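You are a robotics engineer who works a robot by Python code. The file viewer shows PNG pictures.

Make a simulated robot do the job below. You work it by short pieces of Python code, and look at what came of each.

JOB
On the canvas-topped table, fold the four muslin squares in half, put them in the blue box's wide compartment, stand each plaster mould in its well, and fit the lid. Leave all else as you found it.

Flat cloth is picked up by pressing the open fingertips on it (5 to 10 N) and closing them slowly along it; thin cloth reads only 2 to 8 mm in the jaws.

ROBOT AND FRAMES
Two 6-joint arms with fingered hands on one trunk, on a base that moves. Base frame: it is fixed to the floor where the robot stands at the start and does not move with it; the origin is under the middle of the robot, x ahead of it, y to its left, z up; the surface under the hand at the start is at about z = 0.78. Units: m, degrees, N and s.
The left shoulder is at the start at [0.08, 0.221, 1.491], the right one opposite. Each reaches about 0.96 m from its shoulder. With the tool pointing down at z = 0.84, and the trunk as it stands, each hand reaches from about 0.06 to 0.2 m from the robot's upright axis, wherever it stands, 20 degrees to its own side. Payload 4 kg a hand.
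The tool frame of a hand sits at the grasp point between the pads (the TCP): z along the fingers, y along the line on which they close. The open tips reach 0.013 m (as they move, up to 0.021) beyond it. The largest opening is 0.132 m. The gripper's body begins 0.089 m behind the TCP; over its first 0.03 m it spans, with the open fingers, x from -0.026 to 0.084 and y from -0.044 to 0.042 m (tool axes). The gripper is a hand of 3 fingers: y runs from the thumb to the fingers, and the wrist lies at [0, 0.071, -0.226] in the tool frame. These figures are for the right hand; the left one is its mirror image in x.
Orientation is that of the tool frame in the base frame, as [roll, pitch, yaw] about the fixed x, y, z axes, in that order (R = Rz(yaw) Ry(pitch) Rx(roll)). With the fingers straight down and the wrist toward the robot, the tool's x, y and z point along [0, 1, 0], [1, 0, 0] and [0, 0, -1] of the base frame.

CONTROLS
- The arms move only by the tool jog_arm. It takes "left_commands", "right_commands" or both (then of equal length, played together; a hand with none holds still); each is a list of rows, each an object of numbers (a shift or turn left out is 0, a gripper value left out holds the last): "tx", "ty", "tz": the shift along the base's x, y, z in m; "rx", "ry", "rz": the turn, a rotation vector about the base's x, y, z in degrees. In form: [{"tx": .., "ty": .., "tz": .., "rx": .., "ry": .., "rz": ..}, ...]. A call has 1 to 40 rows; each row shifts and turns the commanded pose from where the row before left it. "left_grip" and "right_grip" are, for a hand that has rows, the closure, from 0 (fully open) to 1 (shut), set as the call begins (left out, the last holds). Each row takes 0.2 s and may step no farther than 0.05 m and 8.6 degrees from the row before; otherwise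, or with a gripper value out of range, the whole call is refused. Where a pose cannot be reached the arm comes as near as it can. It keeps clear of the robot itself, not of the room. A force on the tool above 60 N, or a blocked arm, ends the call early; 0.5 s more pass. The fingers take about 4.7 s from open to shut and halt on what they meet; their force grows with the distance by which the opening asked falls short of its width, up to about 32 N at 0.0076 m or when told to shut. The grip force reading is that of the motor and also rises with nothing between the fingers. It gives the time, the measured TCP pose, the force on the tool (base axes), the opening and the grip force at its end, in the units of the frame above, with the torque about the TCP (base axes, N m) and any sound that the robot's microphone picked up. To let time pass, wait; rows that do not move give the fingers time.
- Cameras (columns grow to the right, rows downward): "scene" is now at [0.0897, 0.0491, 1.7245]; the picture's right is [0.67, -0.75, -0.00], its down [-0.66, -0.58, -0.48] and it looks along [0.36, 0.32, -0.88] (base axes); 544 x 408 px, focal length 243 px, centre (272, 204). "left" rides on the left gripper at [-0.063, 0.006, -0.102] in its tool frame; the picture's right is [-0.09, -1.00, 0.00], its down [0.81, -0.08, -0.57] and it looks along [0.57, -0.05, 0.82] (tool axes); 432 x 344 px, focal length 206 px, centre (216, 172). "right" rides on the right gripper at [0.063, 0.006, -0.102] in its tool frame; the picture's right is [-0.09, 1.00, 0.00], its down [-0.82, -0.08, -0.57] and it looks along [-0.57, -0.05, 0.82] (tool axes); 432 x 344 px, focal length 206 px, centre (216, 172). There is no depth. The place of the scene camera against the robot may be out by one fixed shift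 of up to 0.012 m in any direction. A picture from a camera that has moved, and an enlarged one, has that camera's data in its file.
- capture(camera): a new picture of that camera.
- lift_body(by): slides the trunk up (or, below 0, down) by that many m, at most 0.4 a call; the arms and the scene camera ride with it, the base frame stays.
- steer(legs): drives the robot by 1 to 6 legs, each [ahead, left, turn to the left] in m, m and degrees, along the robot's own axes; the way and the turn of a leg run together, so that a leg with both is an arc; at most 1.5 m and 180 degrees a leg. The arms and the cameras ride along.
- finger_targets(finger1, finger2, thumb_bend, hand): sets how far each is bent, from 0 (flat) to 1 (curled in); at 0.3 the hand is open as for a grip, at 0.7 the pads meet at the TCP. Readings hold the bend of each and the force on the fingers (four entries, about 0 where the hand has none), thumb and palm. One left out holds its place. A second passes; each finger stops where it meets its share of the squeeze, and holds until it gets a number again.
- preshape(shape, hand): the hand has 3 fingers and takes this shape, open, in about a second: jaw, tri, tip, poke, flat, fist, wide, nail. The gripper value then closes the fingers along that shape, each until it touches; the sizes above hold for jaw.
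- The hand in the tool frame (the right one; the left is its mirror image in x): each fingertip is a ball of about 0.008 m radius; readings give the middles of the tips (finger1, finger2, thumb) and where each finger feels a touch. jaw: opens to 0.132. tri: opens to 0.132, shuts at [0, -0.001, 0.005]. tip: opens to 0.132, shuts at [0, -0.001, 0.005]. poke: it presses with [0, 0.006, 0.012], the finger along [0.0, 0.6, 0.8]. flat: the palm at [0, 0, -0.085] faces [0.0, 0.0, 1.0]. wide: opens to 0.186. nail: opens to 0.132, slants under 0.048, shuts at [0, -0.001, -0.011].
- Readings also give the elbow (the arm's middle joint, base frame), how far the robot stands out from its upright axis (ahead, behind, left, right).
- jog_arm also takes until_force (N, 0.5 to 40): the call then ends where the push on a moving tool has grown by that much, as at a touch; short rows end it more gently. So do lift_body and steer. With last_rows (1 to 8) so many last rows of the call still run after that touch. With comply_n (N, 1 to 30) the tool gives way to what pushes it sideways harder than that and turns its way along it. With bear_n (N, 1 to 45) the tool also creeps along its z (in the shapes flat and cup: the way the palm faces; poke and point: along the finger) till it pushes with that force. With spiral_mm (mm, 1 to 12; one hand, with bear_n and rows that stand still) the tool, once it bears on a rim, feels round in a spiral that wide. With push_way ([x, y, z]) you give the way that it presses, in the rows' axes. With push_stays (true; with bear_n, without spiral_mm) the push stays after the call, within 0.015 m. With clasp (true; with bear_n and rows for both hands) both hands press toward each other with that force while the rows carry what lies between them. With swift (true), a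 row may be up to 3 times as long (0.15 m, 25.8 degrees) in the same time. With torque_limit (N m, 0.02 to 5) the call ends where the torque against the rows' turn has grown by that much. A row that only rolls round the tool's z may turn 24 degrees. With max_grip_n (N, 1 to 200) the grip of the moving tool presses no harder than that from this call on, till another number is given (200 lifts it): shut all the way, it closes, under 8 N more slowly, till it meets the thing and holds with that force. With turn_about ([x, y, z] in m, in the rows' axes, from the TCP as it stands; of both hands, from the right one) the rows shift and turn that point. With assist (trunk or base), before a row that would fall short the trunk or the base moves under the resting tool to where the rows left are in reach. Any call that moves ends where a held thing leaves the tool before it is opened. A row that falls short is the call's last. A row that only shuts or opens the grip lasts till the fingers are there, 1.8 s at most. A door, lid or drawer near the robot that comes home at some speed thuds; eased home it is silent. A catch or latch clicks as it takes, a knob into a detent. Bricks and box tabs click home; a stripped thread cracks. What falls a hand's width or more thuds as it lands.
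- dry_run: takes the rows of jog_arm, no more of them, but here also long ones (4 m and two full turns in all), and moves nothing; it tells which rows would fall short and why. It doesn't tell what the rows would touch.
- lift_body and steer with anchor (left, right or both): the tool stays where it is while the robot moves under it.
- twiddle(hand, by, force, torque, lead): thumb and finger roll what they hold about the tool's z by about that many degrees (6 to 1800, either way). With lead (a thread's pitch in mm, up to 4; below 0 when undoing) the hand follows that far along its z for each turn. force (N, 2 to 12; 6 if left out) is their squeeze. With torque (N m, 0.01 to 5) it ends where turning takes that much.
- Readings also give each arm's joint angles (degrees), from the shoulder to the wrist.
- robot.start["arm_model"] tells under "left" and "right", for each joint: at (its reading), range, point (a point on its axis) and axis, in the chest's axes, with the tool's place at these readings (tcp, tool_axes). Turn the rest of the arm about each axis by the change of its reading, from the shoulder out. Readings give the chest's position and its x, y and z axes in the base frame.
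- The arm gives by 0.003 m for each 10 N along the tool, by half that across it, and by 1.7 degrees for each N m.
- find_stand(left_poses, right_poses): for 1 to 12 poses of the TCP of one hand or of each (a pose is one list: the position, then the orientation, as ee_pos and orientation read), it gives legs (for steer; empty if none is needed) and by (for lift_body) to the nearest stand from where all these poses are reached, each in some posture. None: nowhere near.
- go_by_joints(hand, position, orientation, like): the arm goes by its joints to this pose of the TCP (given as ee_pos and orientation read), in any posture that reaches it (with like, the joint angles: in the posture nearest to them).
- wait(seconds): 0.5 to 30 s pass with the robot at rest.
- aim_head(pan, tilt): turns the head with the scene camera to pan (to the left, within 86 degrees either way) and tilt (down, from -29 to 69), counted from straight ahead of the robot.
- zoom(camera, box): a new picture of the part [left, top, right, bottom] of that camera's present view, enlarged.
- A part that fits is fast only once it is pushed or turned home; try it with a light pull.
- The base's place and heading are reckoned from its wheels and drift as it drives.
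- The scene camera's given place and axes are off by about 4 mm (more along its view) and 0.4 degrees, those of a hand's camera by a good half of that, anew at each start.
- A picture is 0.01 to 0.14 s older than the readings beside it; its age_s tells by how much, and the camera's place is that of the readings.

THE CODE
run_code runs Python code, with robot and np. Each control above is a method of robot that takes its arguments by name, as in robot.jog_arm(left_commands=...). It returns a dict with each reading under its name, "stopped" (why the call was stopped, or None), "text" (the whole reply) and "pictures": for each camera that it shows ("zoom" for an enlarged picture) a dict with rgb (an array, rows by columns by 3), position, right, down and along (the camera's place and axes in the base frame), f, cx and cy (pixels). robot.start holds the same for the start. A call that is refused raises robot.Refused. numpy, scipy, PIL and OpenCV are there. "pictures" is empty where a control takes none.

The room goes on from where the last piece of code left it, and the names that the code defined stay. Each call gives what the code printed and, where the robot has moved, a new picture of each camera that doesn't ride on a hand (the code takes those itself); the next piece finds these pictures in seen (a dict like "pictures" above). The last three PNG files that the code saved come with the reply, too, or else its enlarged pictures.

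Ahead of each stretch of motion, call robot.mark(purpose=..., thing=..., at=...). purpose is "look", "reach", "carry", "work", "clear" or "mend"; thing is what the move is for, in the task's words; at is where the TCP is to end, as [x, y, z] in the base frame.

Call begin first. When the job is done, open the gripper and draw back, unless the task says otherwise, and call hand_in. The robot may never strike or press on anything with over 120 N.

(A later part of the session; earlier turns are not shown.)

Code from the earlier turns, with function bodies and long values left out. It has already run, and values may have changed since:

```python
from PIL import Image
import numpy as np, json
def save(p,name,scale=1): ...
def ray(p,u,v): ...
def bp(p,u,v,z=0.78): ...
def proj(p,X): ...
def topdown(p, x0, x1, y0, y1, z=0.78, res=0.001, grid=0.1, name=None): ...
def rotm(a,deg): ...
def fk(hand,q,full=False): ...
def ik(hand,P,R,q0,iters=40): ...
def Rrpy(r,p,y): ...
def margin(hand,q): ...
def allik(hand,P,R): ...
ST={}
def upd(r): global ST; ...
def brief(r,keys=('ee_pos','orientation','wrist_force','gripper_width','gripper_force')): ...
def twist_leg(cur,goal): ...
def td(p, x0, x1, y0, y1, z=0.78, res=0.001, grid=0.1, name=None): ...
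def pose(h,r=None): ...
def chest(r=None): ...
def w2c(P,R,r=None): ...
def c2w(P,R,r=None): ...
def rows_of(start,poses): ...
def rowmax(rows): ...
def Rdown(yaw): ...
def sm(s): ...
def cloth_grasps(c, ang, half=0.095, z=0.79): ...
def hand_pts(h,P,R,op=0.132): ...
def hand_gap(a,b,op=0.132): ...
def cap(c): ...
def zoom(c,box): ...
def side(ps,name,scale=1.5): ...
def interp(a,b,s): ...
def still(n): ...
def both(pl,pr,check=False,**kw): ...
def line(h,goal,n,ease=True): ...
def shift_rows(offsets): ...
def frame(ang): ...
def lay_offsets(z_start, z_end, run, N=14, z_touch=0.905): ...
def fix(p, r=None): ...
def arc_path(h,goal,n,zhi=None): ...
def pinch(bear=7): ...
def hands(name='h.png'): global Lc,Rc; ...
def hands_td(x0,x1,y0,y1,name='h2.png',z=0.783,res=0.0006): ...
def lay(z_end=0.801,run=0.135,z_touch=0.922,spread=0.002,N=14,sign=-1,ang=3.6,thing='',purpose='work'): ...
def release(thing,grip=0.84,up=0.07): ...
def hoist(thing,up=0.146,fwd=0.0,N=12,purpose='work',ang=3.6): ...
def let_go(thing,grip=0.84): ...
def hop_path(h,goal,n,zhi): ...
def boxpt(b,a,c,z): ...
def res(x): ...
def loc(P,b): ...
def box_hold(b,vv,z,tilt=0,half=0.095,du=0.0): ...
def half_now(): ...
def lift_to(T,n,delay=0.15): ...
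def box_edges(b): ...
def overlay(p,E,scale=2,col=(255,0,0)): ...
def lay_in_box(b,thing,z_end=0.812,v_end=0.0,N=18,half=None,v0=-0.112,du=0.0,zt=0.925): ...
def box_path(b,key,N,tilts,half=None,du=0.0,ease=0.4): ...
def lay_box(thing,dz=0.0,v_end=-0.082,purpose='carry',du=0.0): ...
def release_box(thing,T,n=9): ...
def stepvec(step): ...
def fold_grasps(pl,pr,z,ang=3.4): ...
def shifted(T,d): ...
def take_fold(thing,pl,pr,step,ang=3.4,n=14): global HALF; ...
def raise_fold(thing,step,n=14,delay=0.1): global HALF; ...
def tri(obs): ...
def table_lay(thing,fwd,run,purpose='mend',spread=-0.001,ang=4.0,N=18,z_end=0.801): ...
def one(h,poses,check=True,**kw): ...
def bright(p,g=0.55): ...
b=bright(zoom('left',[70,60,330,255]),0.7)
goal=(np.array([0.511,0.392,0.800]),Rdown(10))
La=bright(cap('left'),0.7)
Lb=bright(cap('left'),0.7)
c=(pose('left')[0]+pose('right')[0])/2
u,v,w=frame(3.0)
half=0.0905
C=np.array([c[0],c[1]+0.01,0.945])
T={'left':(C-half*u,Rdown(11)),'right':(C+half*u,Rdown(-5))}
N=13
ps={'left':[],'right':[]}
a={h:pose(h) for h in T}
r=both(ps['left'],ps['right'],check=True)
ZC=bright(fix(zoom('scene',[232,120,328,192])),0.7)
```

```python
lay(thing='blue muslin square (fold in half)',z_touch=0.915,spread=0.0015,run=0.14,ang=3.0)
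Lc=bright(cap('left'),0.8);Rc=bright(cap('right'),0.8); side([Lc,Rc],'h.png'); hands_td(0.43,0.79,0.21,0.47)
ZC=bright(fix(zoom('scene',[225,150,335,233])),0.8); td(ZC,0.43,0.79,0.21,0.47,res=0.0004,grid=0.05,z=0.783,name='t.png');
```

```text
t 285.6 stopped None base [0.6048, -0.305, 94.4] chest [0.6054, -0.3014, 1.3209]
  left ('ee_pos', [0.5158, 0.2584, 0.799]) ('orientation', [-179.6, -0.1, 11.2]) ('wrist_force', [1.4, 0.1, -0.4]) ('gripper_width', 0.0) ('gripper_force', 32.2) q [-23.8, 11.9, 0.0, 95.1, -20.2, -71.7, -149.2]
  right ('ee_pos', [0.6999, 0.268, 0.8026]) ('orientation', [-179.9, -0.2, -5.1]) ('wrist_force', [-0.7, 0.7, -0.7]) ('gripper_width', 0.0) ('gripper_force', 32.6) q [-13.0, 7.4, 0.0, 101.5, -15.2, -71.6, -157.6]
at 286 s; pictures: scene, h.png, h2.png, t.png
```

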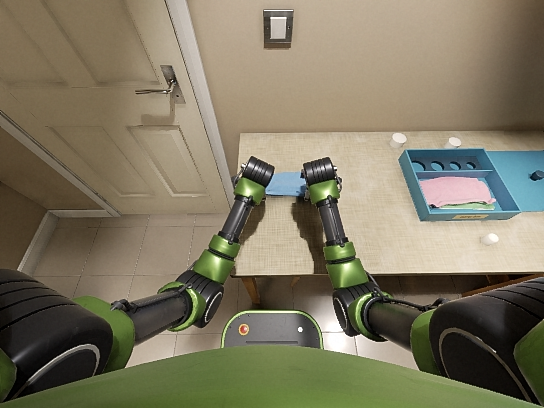

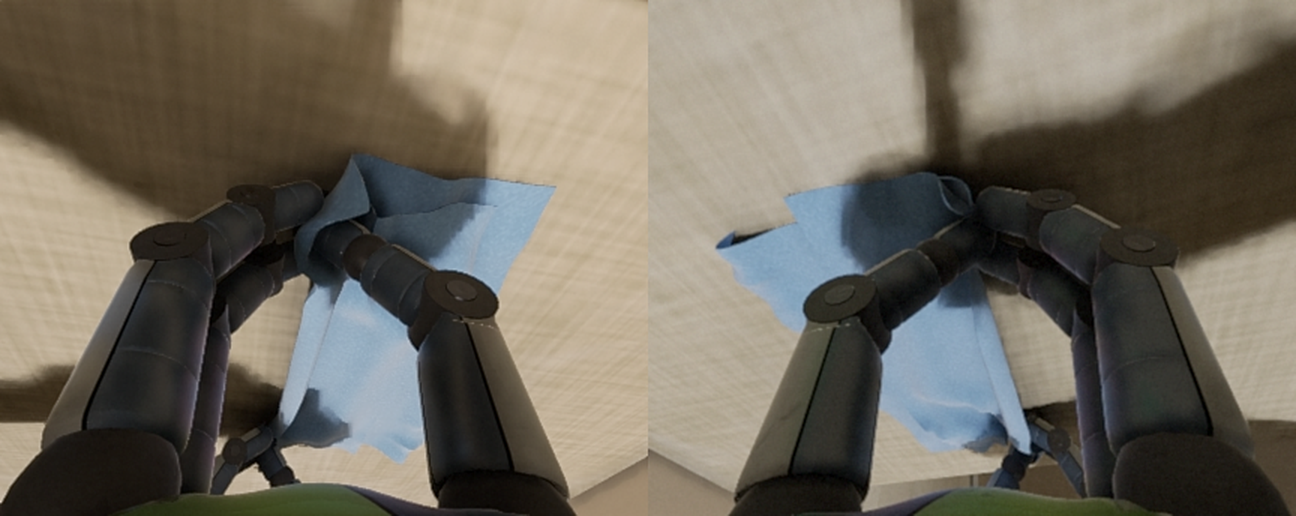

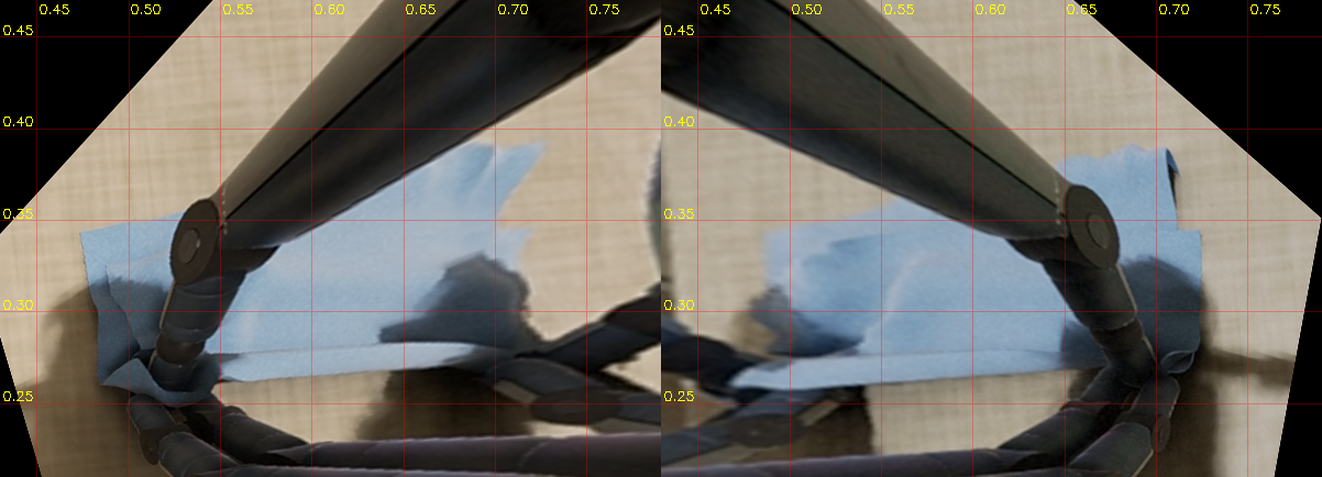

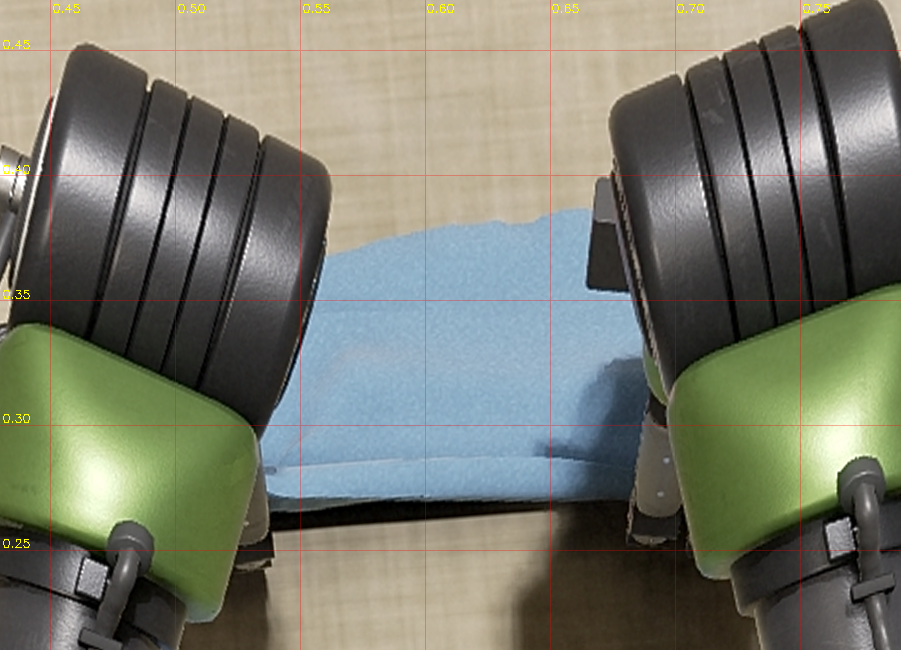

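```python
a=bright(zoom('right',[35,100,135,180]),0.65); b=bright(zoom('right',[130,90,230,170]),0.55); c=bright(zoom('left',[290,95,390,175]),0.65); d=bright(zoom('left',[190,240,290,320]),0.65)
im=np.vstack([np.hstack([a['rgb'],b['rgb']]),np.hstack([c['rgb'],d['rgb']])]); Image.fromarray(im).resize((1400,1115),Image.LANCZOS).save('z.png')
```

```text
at 286 s; pictures: z.png
```

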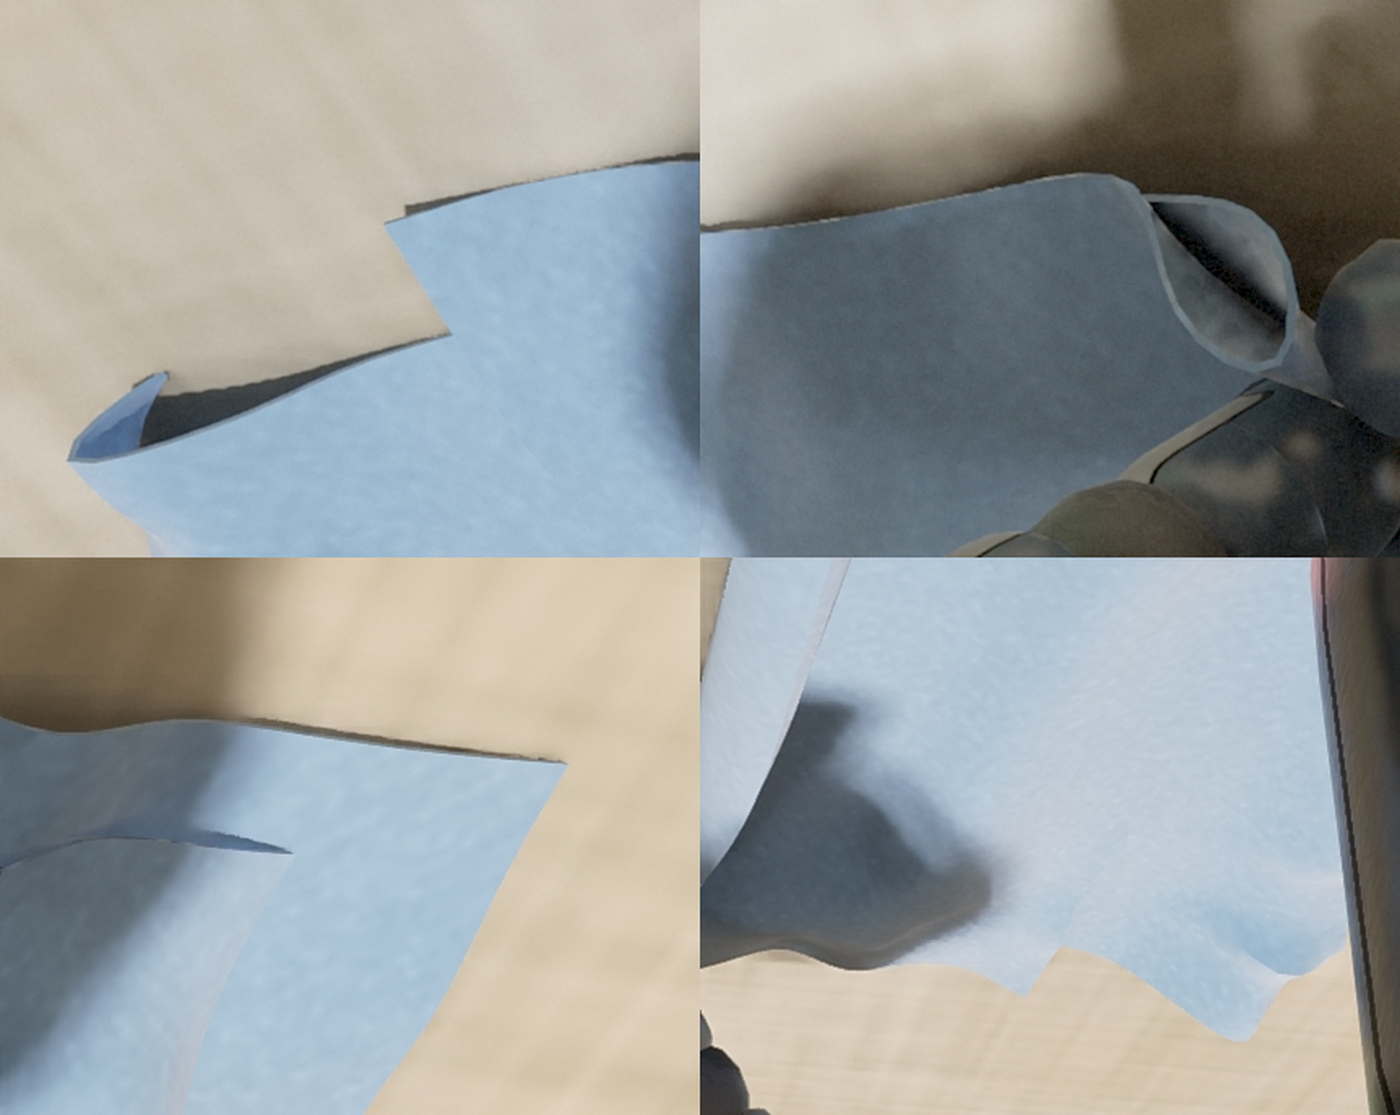

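```python
c=bright(zoom('left',[280,112,352,169]),0.8); d=bright(zoom('right',[150,255,222,312]),0.8); e=bright(zoom('left',[190,90,290,170]),0.55); f_=bright(zoom('left',[230,100,380,220]),0.8)
def stretch(p):
    x=np.asarray(p['rgb']).astype(float); lo,hi=np.percentile(x,1),np.percentile(x,99.5); return np.clip((x-lo)/(hi-lo)*255,0,255).astype(np.uint8)
im=np.vstack([np.hstack([stretch(c),stretch(d)]),np.hstack([stretch(e),stretch(f_)])]); Image.fromarray(im).resize((1400,1115),Image.LANCZOS).save('z.png')
```

```text
at 286 s; pictures: z.png
```

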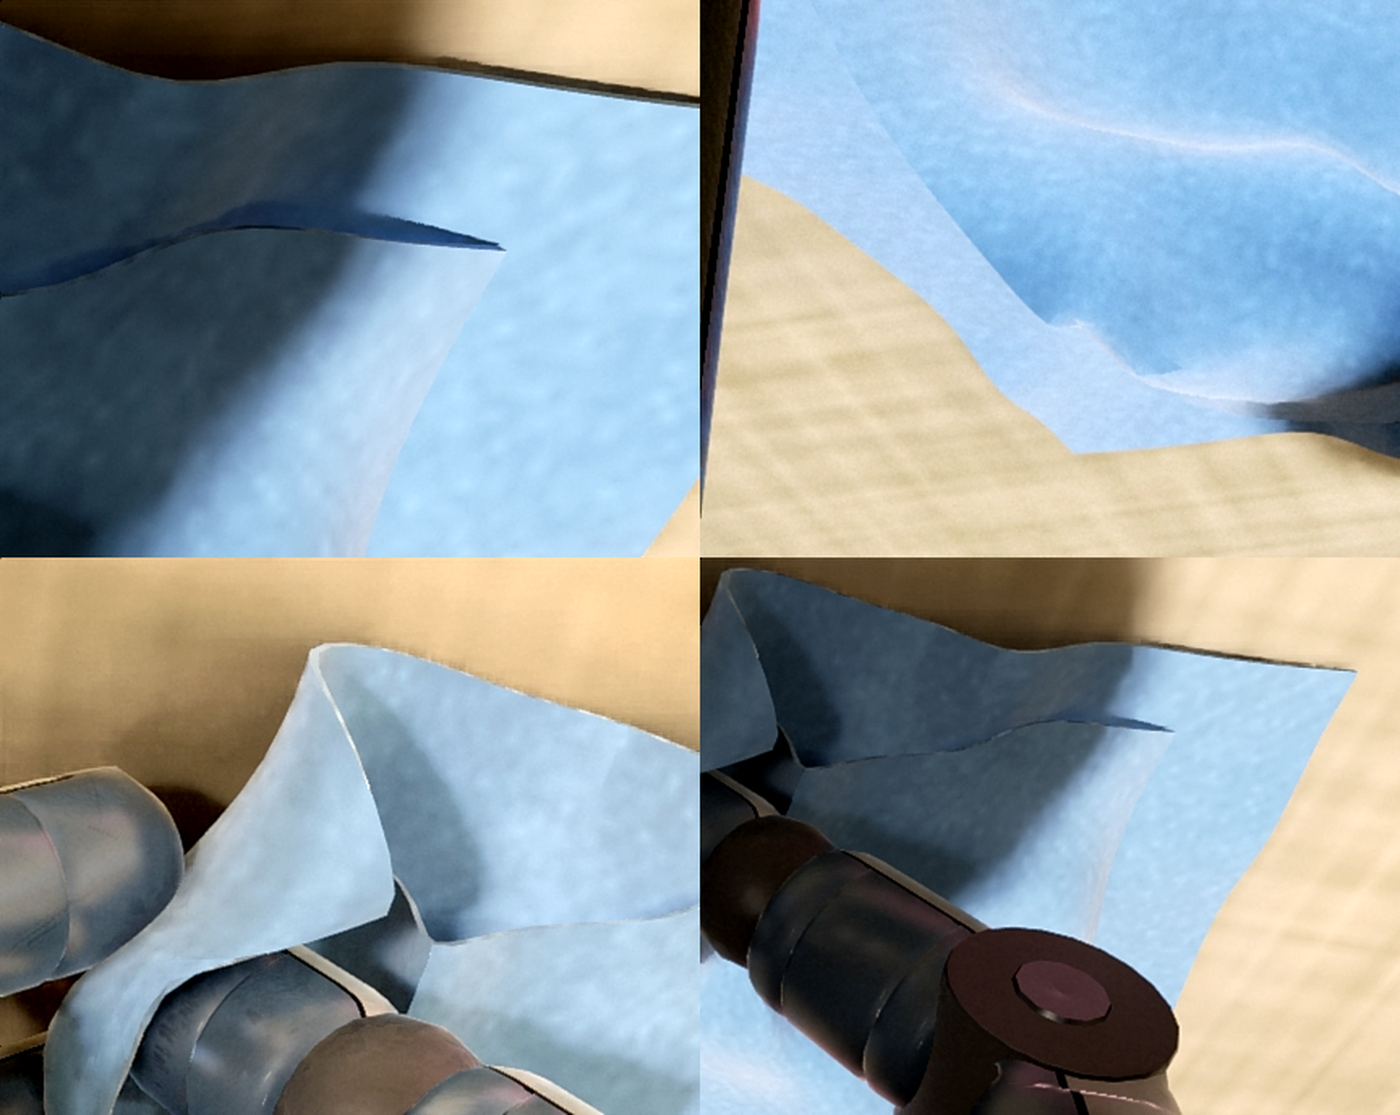

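```python
u,v,w=frame(3.0)
Rg=rotm(u,-10)@Rdown(-7)
robot.mark(purpose='mend',thing='blue muslin square (even the fold)',at=[0.716,0.37,0.798])
r=upd(robot.jog_arm(right_commands=still(1),right_grip=0.84))
tip=np.array(ST['right_fingertips'][2])
goal=(np.array([0.7185,0.325,0.822])-Rg@tip,Rg); a=pose('right'); ps=[]
for z,s in zip((0.81,0.822,0.832,0.835,0.833,0.83),(0,0.05,0.3,0.65,0.92,1)):
    P,R=interp(a,goal,s); P[2]=z; ps.append((P,R))
r=one('right',ps); brief(r)
a=bright(zoom('right',[110,60,370,255]),0.6); b=bright(zoom('left',[150,230,310,344]),0.7)
side([td(a,0.64,0.76,0.23,0.42,res=0.0003,grid=0.01,z=0.782),td(b,0.64,0.76,0.23,0.42,res=0.0003,grid=0.01,z=0.782)],'h2.png',1.4)
save(a,'h.png',2)
```

```text
t 288.2 stopped None base [0.6048, -0.305, 94.4] chest [0.6055, -0.3008, 1.3209]
  left ('ee_pos', [0.5159, 0.2592, 0.7993]) ('orientation', [-179.7, -0.1, 11.2]) ('wrist_force', [0.8, -0.3, -0.6]) ('gripper_width', 0.0) ('gripper_force', 32.4) q [-23.8, 12.0, 0.0, 95.0, -20.2, -71.8, -149.2]
  right ('ee_pos', [0.7168, 0.3062, 0.8303]) ('orientation', [170.2, -1.5, -6.6]) ('wrist_force', [-0.5, -0.5, -0.1]) ('gripper_width', 0.0221) ('gripper_force', 0.0) q [-8.7, 19.4, 0.0, 91.5, -11.2, -82.5, -162.1]
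at 288 s; pictures: scene, h2.png, h.png
```

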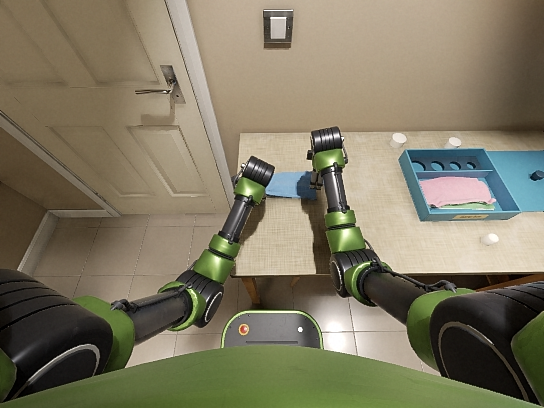

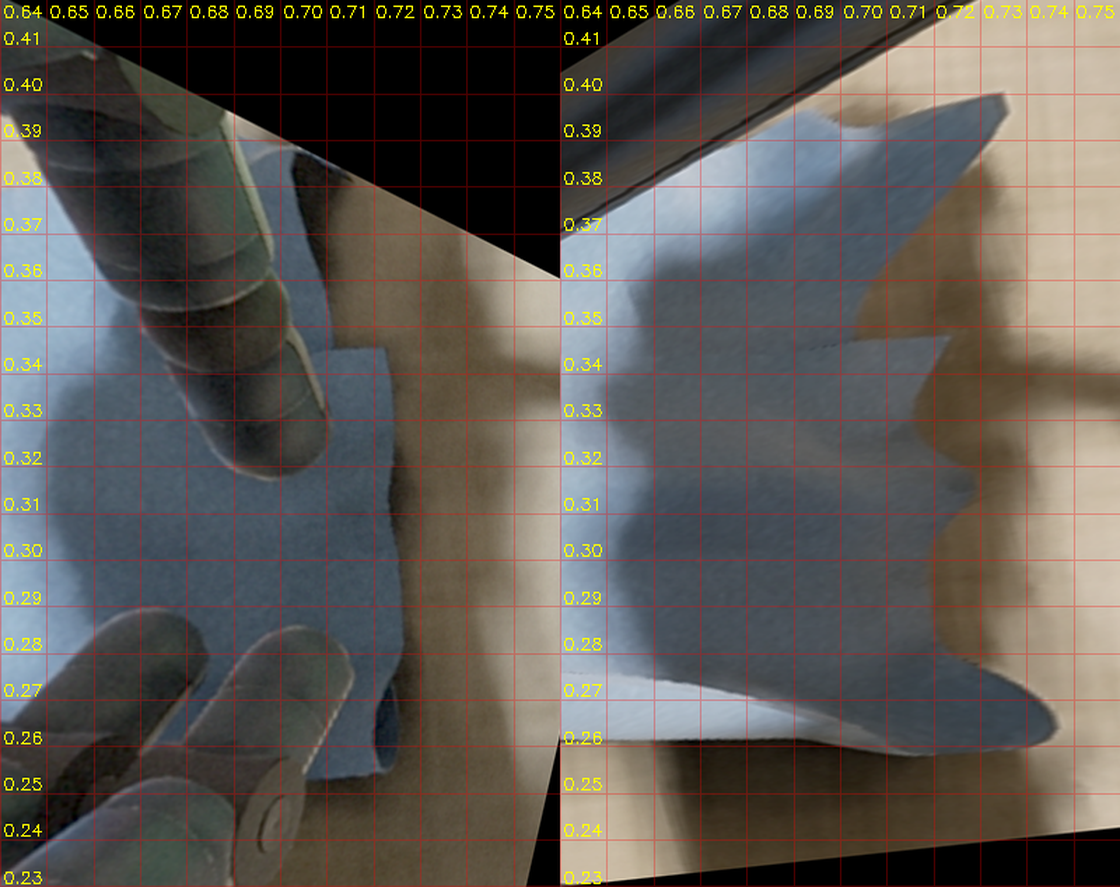

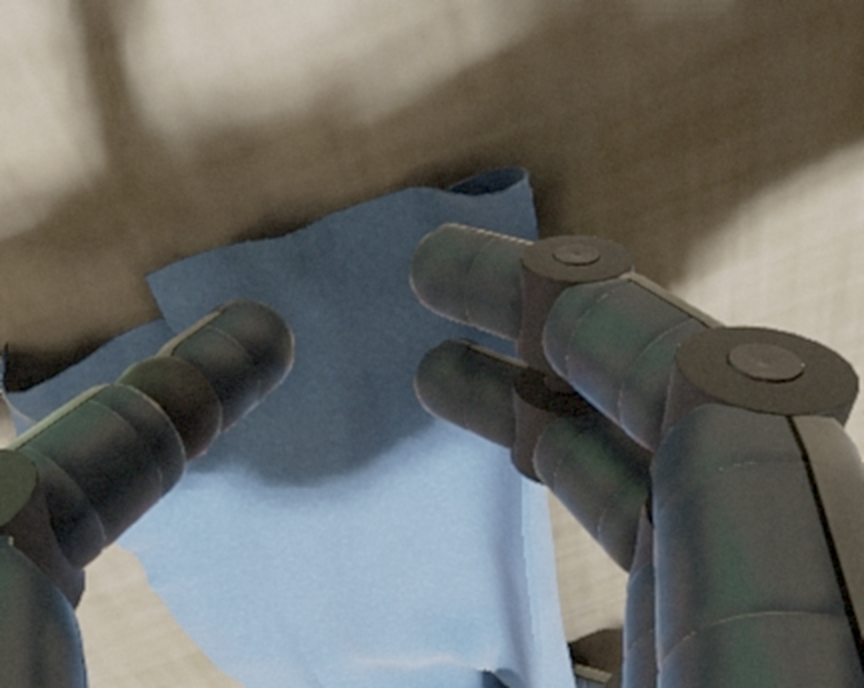

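```python
goal=(np.array([0.7188,0.337,0.794])-Rg@tip,Rg)
r=one('right',line('right',goal,4)); brief(r)
r=upd(robot.jog_arm(right_commands=still(5),bear_n=5)); brief(r)
Ra=bright(cap('right'),0.6)
d=np.array([0.002,0.047,0])
r=upd(robot.jog_arm(right_commands=shift_rows([d*(0.5*sm(k/9)+0.5*k/9) for k in range(1,10)]),bear_n=4)); brief(r)
Rb=bright(cap('right'),0.6); side([Ra,Rb],'h.png')
a=bright(zoom('right',[90,70,432,300]),0.6); b=bright(zoom('left',[150,220,330,344]),0.7)
side([td(a,0.62,0.76,0.23,0.43,res=0.0003,grid=0.01,z=0.782),td(b,0.62,0.76,0.23,0.43,res=0.0003,grid=0.01,z=0.782)],'h2.png',1.3)
ZC=bright(fix(zoom('scene',[235,150,335,225])),0.7); td(ZC,0.45,0.77,0.21,0.45,res=0.0004,grid=0.02,z=0.783,name='t.png');
```

```text
t 289.4 stopped None base [0.6048, -0.305, 94.4] chest [0.6054, -0.3009, 1.3209]
  left ('ee_pos', [0.5159, 0.2592, 0.7993]) ('orientation', [-179.7, -0.1, 11.2]) ('wrist_force', [0.7, -0.6, -0.7]) ('gripper_width', 0.0) ('gripper_force', 32.2) q [-23.8, 12.0, 0.0, 95.0, -20.2, -71.8, -149.2]
  right ('ee_pos', [0.716, 0.3185, 0.8004]) ('orientation', [170.1, -1.6, -7.0]) ('wrist_force', [-0.7, -1.1, -0.1]) ('gripper_width', 0.0221) ('gripper_force', 0.1) q [-8.5, 20.4, 0.0, 84.9, -11.5, -77.2, -160.7]
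t 290.7 stopped None base [0.6048, -0.305, 94.4] chest [0.6053, -0.3014, 1.321]
  left ('ee_pos', [0.5158, 0.259, 0.7993]) ('orientation', [-179.7, -0.1, 11.2]) ('wrist_force', [0.4, -0.3, -0.8]) ('gripper_width', 0.0) ('gripper_force', 32.4) q [-23.8, 12.0, 0.0, 95.0, -20.2, -71.7, -149.2]
  right ('ee_pos', [0.7164, 0.3185, 0.7979]) ('orientation', [170.6, -1.5, -7.1]) ('wrist_force', [-0.9, 1.4, 5.7]) ('gripper_width', 0.0208) ('gripper_force', 0.1) q [-8.5, 20.1, 0.0, 84.9, -11.5, -76.4, -160.6]
t 293.2 stopped None base [0.6048, -0.305, 94.4] chest [0.6051, -0.3026, 1.321]
  left ('ee_pos', [0.5157, 0.2587, 0.7998]) ('orientation', [-179.6, -0.1, 11.2]) ('wrist_force', [1.0, 0.1, -0.8]) ('gripper_width', 0.0) ('gripper_force', 31.6) q [-23.8, 12.1, 0.0, 94.9, -20.2, -71.7, -149.2]
  right ('ee_pos', [0.7175, 0.3638, 0.7976]) ('orientation', [170.4, -1.5, -7.0]) ('wrist_force', [-1.2, -4.5, 8.2]) ('gripper_width', 0.0218) ('gripper_force', 0.0) q [-7.2, 27.5, 0.0, 73.2, -11.1, -72.3, -161.0]
at 293 s; pictures: scene, h.png, h2.png, t.png
```

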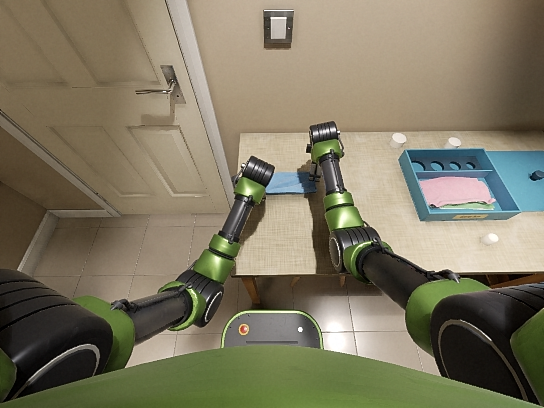

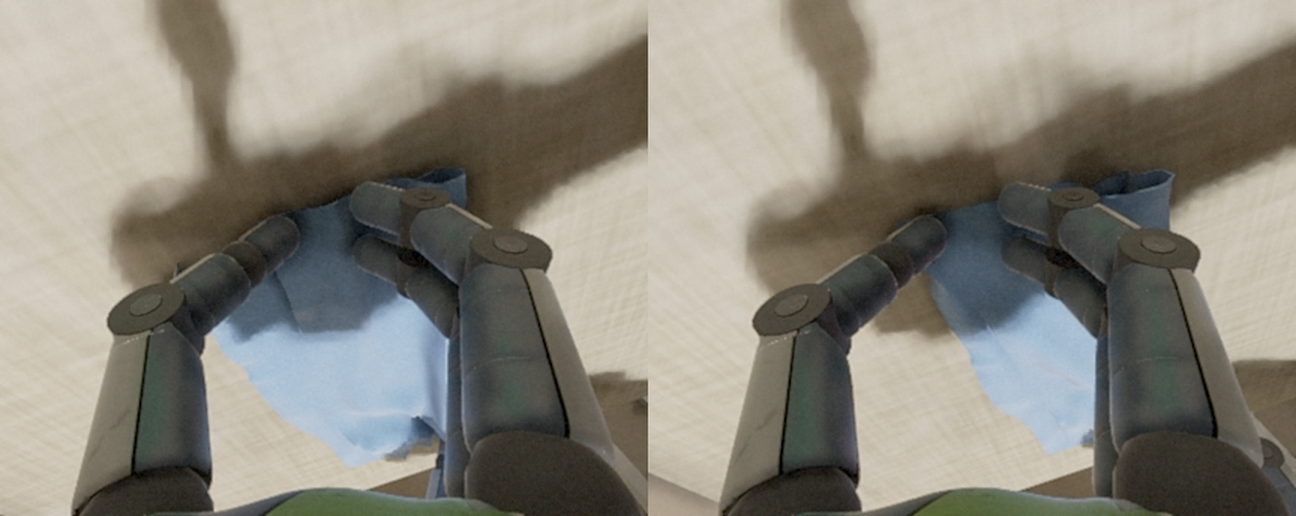

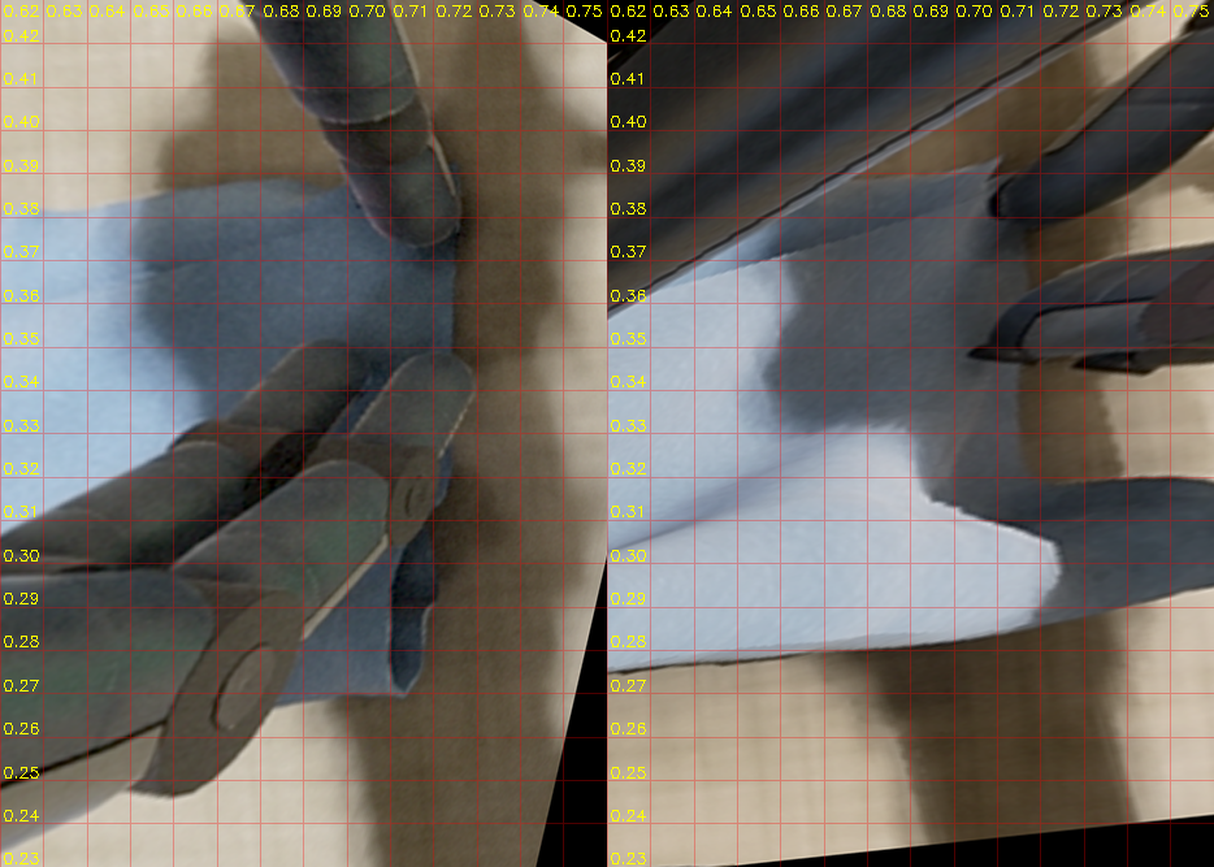

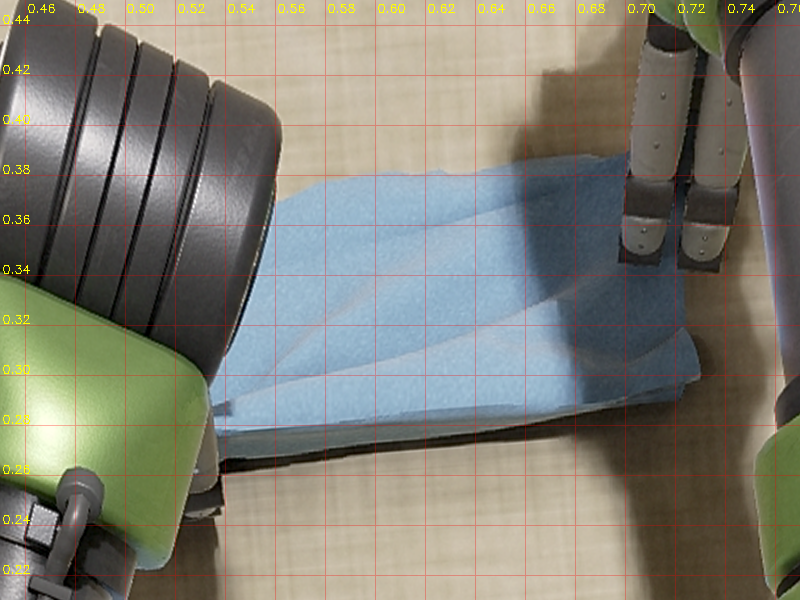

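```python
d=np.array([-0.002,0.021,0])
r=upd(robot.jog_arm(right_commands=shift_rows([d*k/4 for k in range(1,5)]),bear_n=4)); brief(r)
goal=(np.array([0.692,0.305,0.85]),Rdown(0)); a=pose('right'); ps=[]
for z,s in zip((0.806,0.82,0.836,0.848,0.852,0.851,0.85),(0,0,0.1,0.35,0.65,0.9,1)):
    P,R=interp(a,goal,s); P[2]=z; ps.append((P,R))
r=one('right',ps); brief(r)
a=bright(zoom('right',[70,60,330,255]),0.6); b=bright(zoom('left',[150,220,330,344]),0.7)
side([td(a,0.62,0.76,0.24,0.44,res=0.0003,grid=0.01,z=0.782),td(b,0.62,0.76,0.24,0.44,res=0.0003,grid=0.01,z=0.782)],'h2.png',1.3)
Lc=bright(cap('left'),0.7); side([Lc,a],'h.png')
ZC=bright(fix(zoom('scene',[235,150,335,225])),0.7); td(ZC,0.45,0.77,0.21,0.45,res=0.0004,grid=0.02,z=0.783,name='t.png');
```

```text
t 294.5 stopped None base [0.6048, -0.305, 94.3] chest [0.6053, -0.3021, 1.3209]
  left ('ee_pos', [0.516, 0.259, 0.7996]) ('orientation', [-179.6, -0.1, 11.2]) ('wrist_force', [1.4, 0.4, -0.6]) ('gripper_width', 0.0) ('gripper_force', 31.6) q [-23.8, 12.1, 0.0, 94.9, -20.2, -71.7, -149.2]
  right ('ee_pos', [0.7158, 0.3845, 0.7984]) ('orientation', [170.4, -1.5, -7.0]) ('wrist_force', [-1.0, -4.6, 8.3]) ('gripper_width', 0.0202) ('gripper_force', 0.0) q [-7.0, 31.2, 0.0, 67.4, -11.2, -70.2, -160.8]
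t 296.4 stopped None base [0.6048, -0.305, 94.4] chest [0.6054, -0.301, 1.3209]
  left ('ee_pos', [0.5158, 0.2594, 0.7993]) ('orientation', [-179.7, -0.1, 11.2]) ('wrist_force', [0.4, 0.6, -0.8]) ('gripper_width', 0.0) ('gripper_force', 31.9) q [-23.8, 12.0, 0.0, 95.0, -20.2, -71.8, -149.2]
  right ('ee_pos', [0.6923, 0.3054, 0.8472]) ('orientation', [179.7, -0.2, -0.3]) ('wrist_force', [-0.1, 0.5, -0.9]) ('gripper_width', 0.0214) ('gripper_force', 0.1) q [-11.8, 14.7, 0.0, 99.7, -11.0, -76.0, -164.6]
at 296 s; pictures: scene, h2.png, h.png, t.png
```

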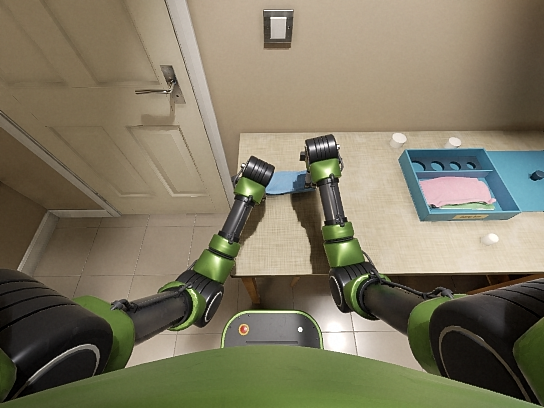

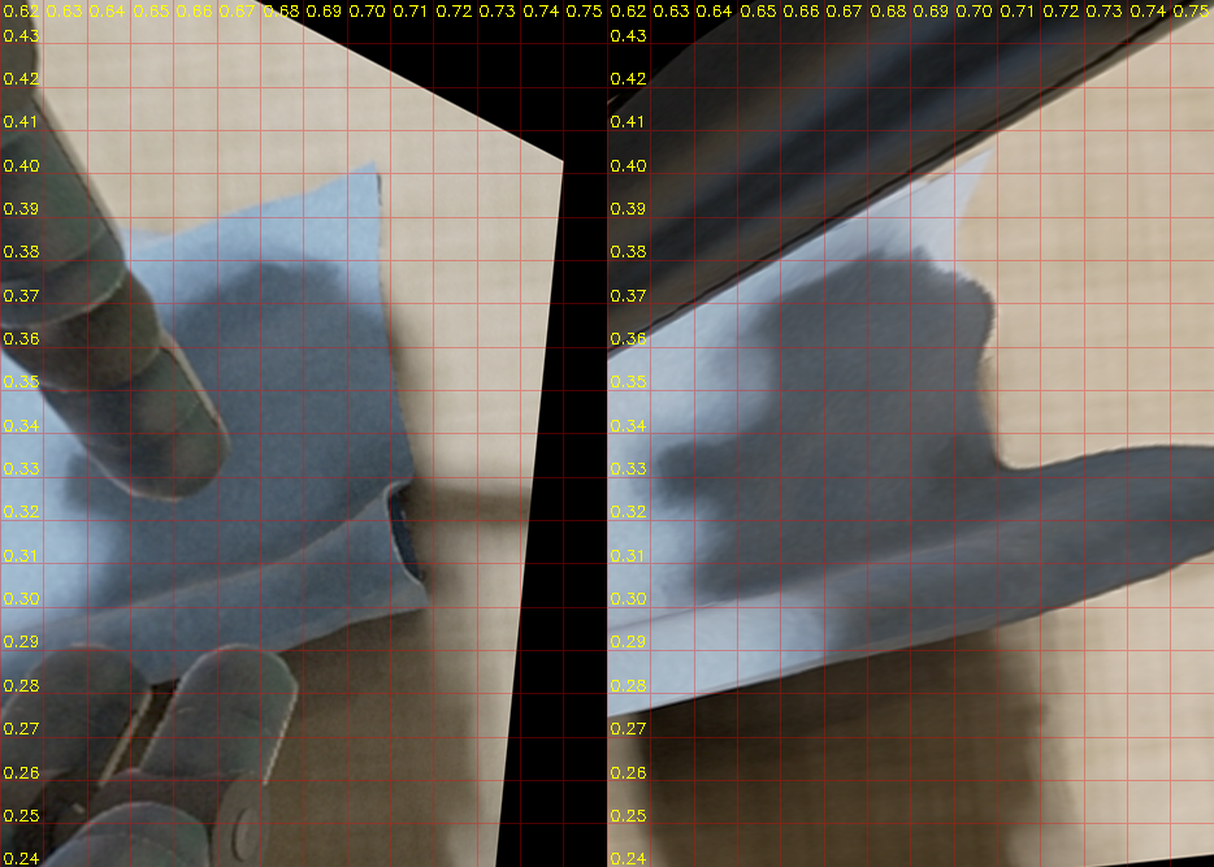

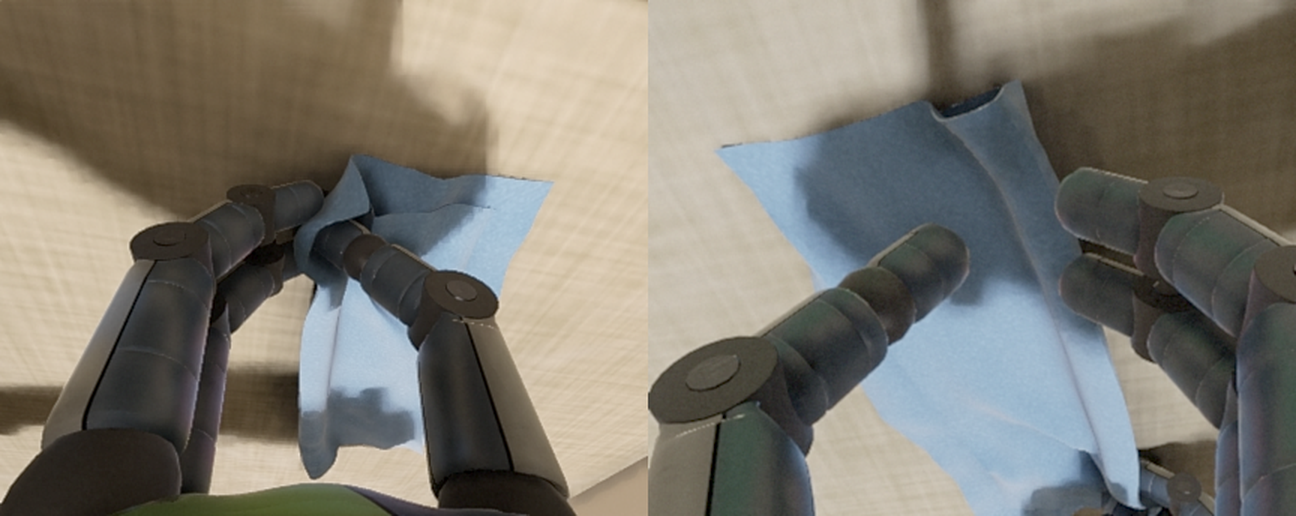

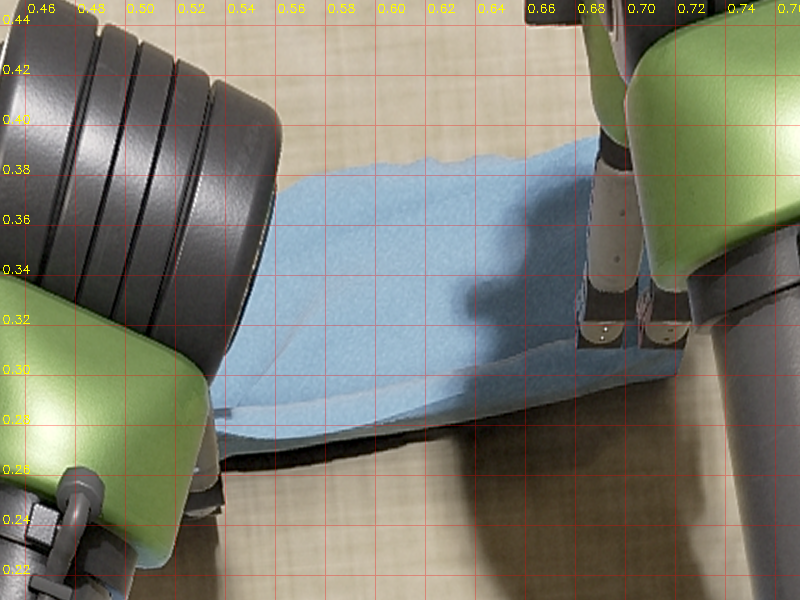

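```python
print(brief(ST) if brief.__code__.co_argcount else brief())
```

```text
t 296.4 stopped None base [0.6048, -0.305, 94.4] chest [0.6054, -0.301, 1.3209]
  left ('ee_pos', [0.5158, 0.2594, 0.7993]) ('orientation', [-179.7, -0.1, 11.2]) ('wrist_force', [0.4, 0.6, -0.8]) ('gripper_width', 0.0) ('gripper_force', 31.9) q [-23.8, 12.0, 0.0, 95.0, -20.2, -71.8, -149.2]
  right ('ee_pos', [0.6923, 0.3054, 0.8472]) ('orientation', [179.7, -0.2, -0.3]) ('wrist_force', [-0.1, 0.5, -0.9]) ('gripper_width', 0.0214) ('gripper_force', 0.1) q [-11.8, 14.7, 0.0, 99.7, -11.0, -76.0, -164.6]
None
at 296 s; pictures: none, as the robot has not moved
```

```python
hands('h.png')
hands_td(0.42,0.80,0.18,0.50,'h2.png')
S=cap('scene'); td(fix(S),0.40,0.85,0.10,0.55,z=0.783,res=0.0006,grid=0.05,name='s.png')
print(Rc['position'],Lc['position'])
```

```text
[0.755 0.3   0.949] [0.454 0.241 0.901]
at 296 s; pictures: h.png, h2.png, s.png
```

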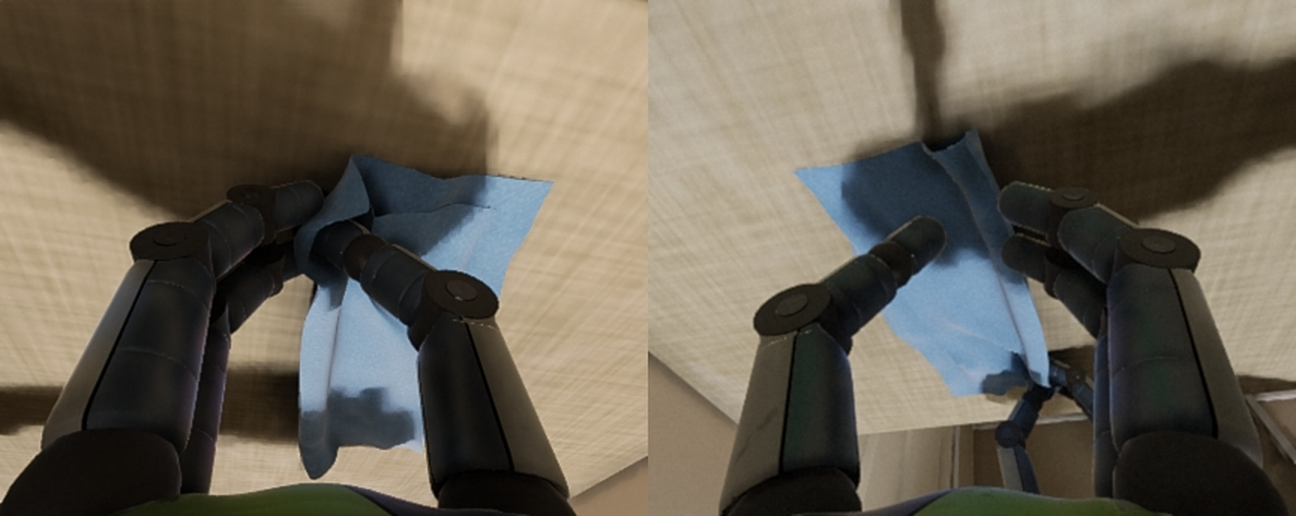

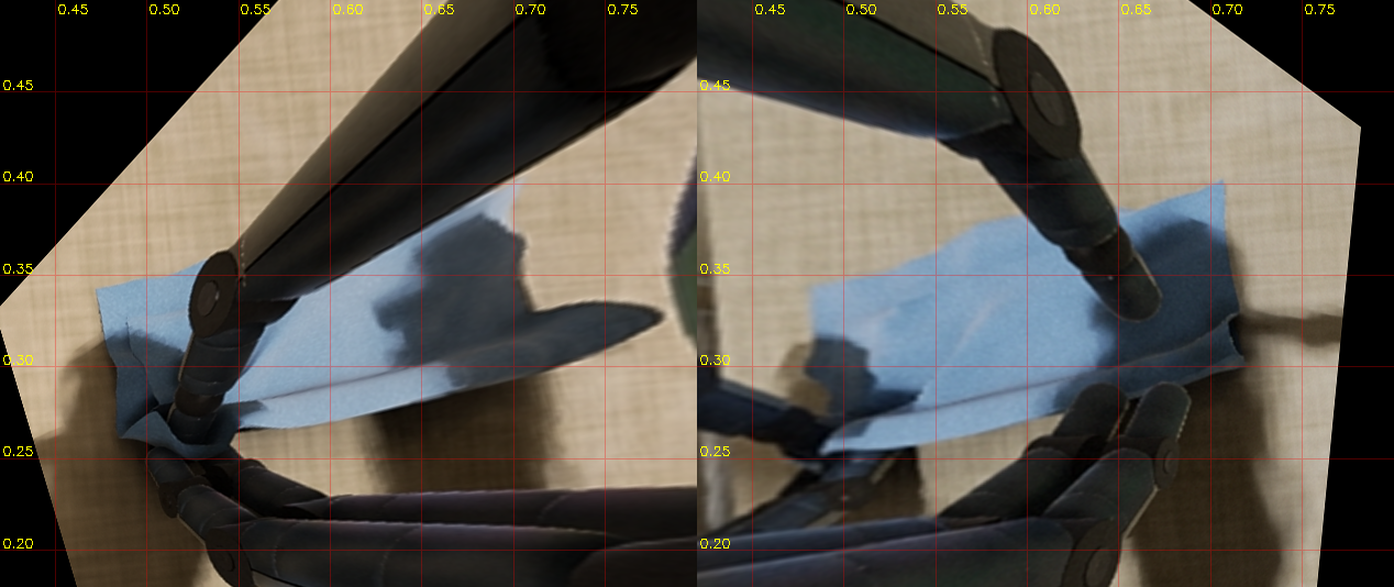

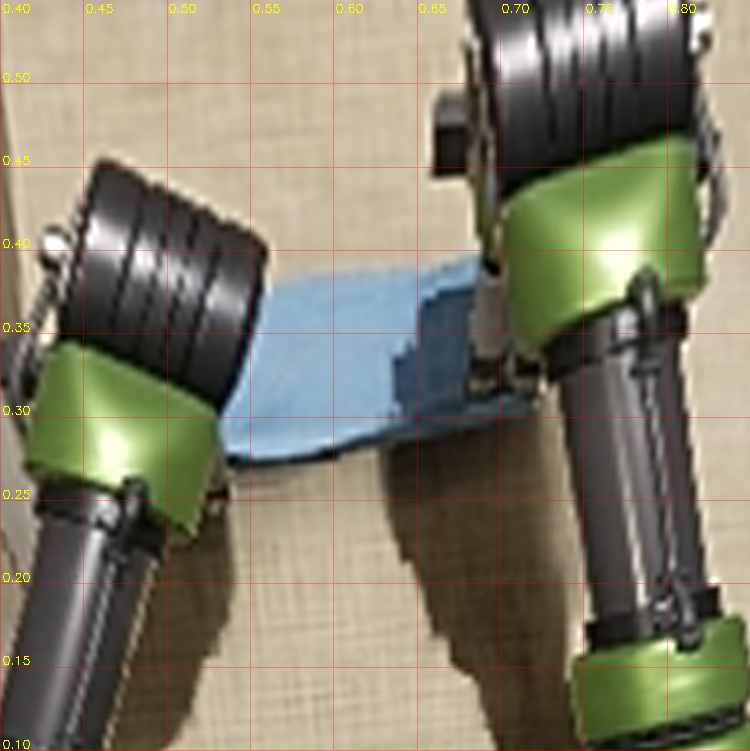

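```python
G=(np.array([0.688,0.288,0.800]),Rdown(2.5))
robot.mark(purpose='mend',thing='blue muslin square',at=[0.688,0.288,0.795])
a=pose('right')
ps=[]
for k in range(1,7):
    s=k/6
    P,R=interp(a,G,sm(min(1,s/0.6))); P[2]=a[0][2]+(G[0][2]-a[0][2])*(0.5*s+0.5*sm(s)); ps.append((P,R))
r=one('right',ps); brief(r)
r=upd(robot.jog_arm(right_commands=still(5),bear_n=6)); brief(r)
print(r['right_fingertips'])
hands('h.png'); hands_td(0.42,0.80,0.18,0.50,'h2.png')
```

```text
t 298.1 stopped None base [0.6048, -0.305, 94.4] chest [0.6054, -0.3013, 1.3209]
  left ('ee_pos', [0.5159, 0.2592, 0.7994]) ('orientation', [-179.7, -0.1, 11.2]) ('wrist_force', [0.6, 0.3, -0.5]) ('gripper_width', 0.0) ('gripper_force', 32.0) q [-23.8, 12.0, 0.0, 95.0, -20.2, -71.8, -149.2]
  right ('ee_pos', [0.6882, 0.2877, 0.7991]) ('orientation', [180.0, -0.2, 2.8]) ('wrist_force', [-0.1, -0.1, -0.2]) ('gripper_width', 0.0214) ('gripper_force', 0.1) q [-12.4, 10.2, 0.0, 97.4, -9.8, -68.6, -165.6]
t 299.2 stopped None base [0.6048, -0.305, 94.3] chest [0.6056, -0.3024, 1.3211]
  left ('ee_pos', [0.516, 0.2587, 0.7995]) ('orientation', [-179.7, -0.1, 11.2]) ('wrist_force', [0.6, 0.0, -0.5]) ('gripper_width', 0.0) ('gripper_force', 32.4) q [-23.8, 12.1, 0.0, 94.9, -20.2, -71.7, -149.2]
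  right ('ee_pos', [0.688, 0.2885, 0.7945]) ('orientation', [-179.5, -0.2, 2.7]) ('wrist_force', [1.2, -0.2, 7.6]) ('gripper_width', 0.0217) ('gripper_force', 0.1) q [-12.5, 10.0, 0.0, 96.7, -10.1, -67.3, -165.3]
[[0.0127, 0.0188, 0.0057], [-0.012, 0.0185, 0.0048], [0.0006, -0.0182, 0.0035]]
at 299 s; pictures: scene, h.png, h2.png
```

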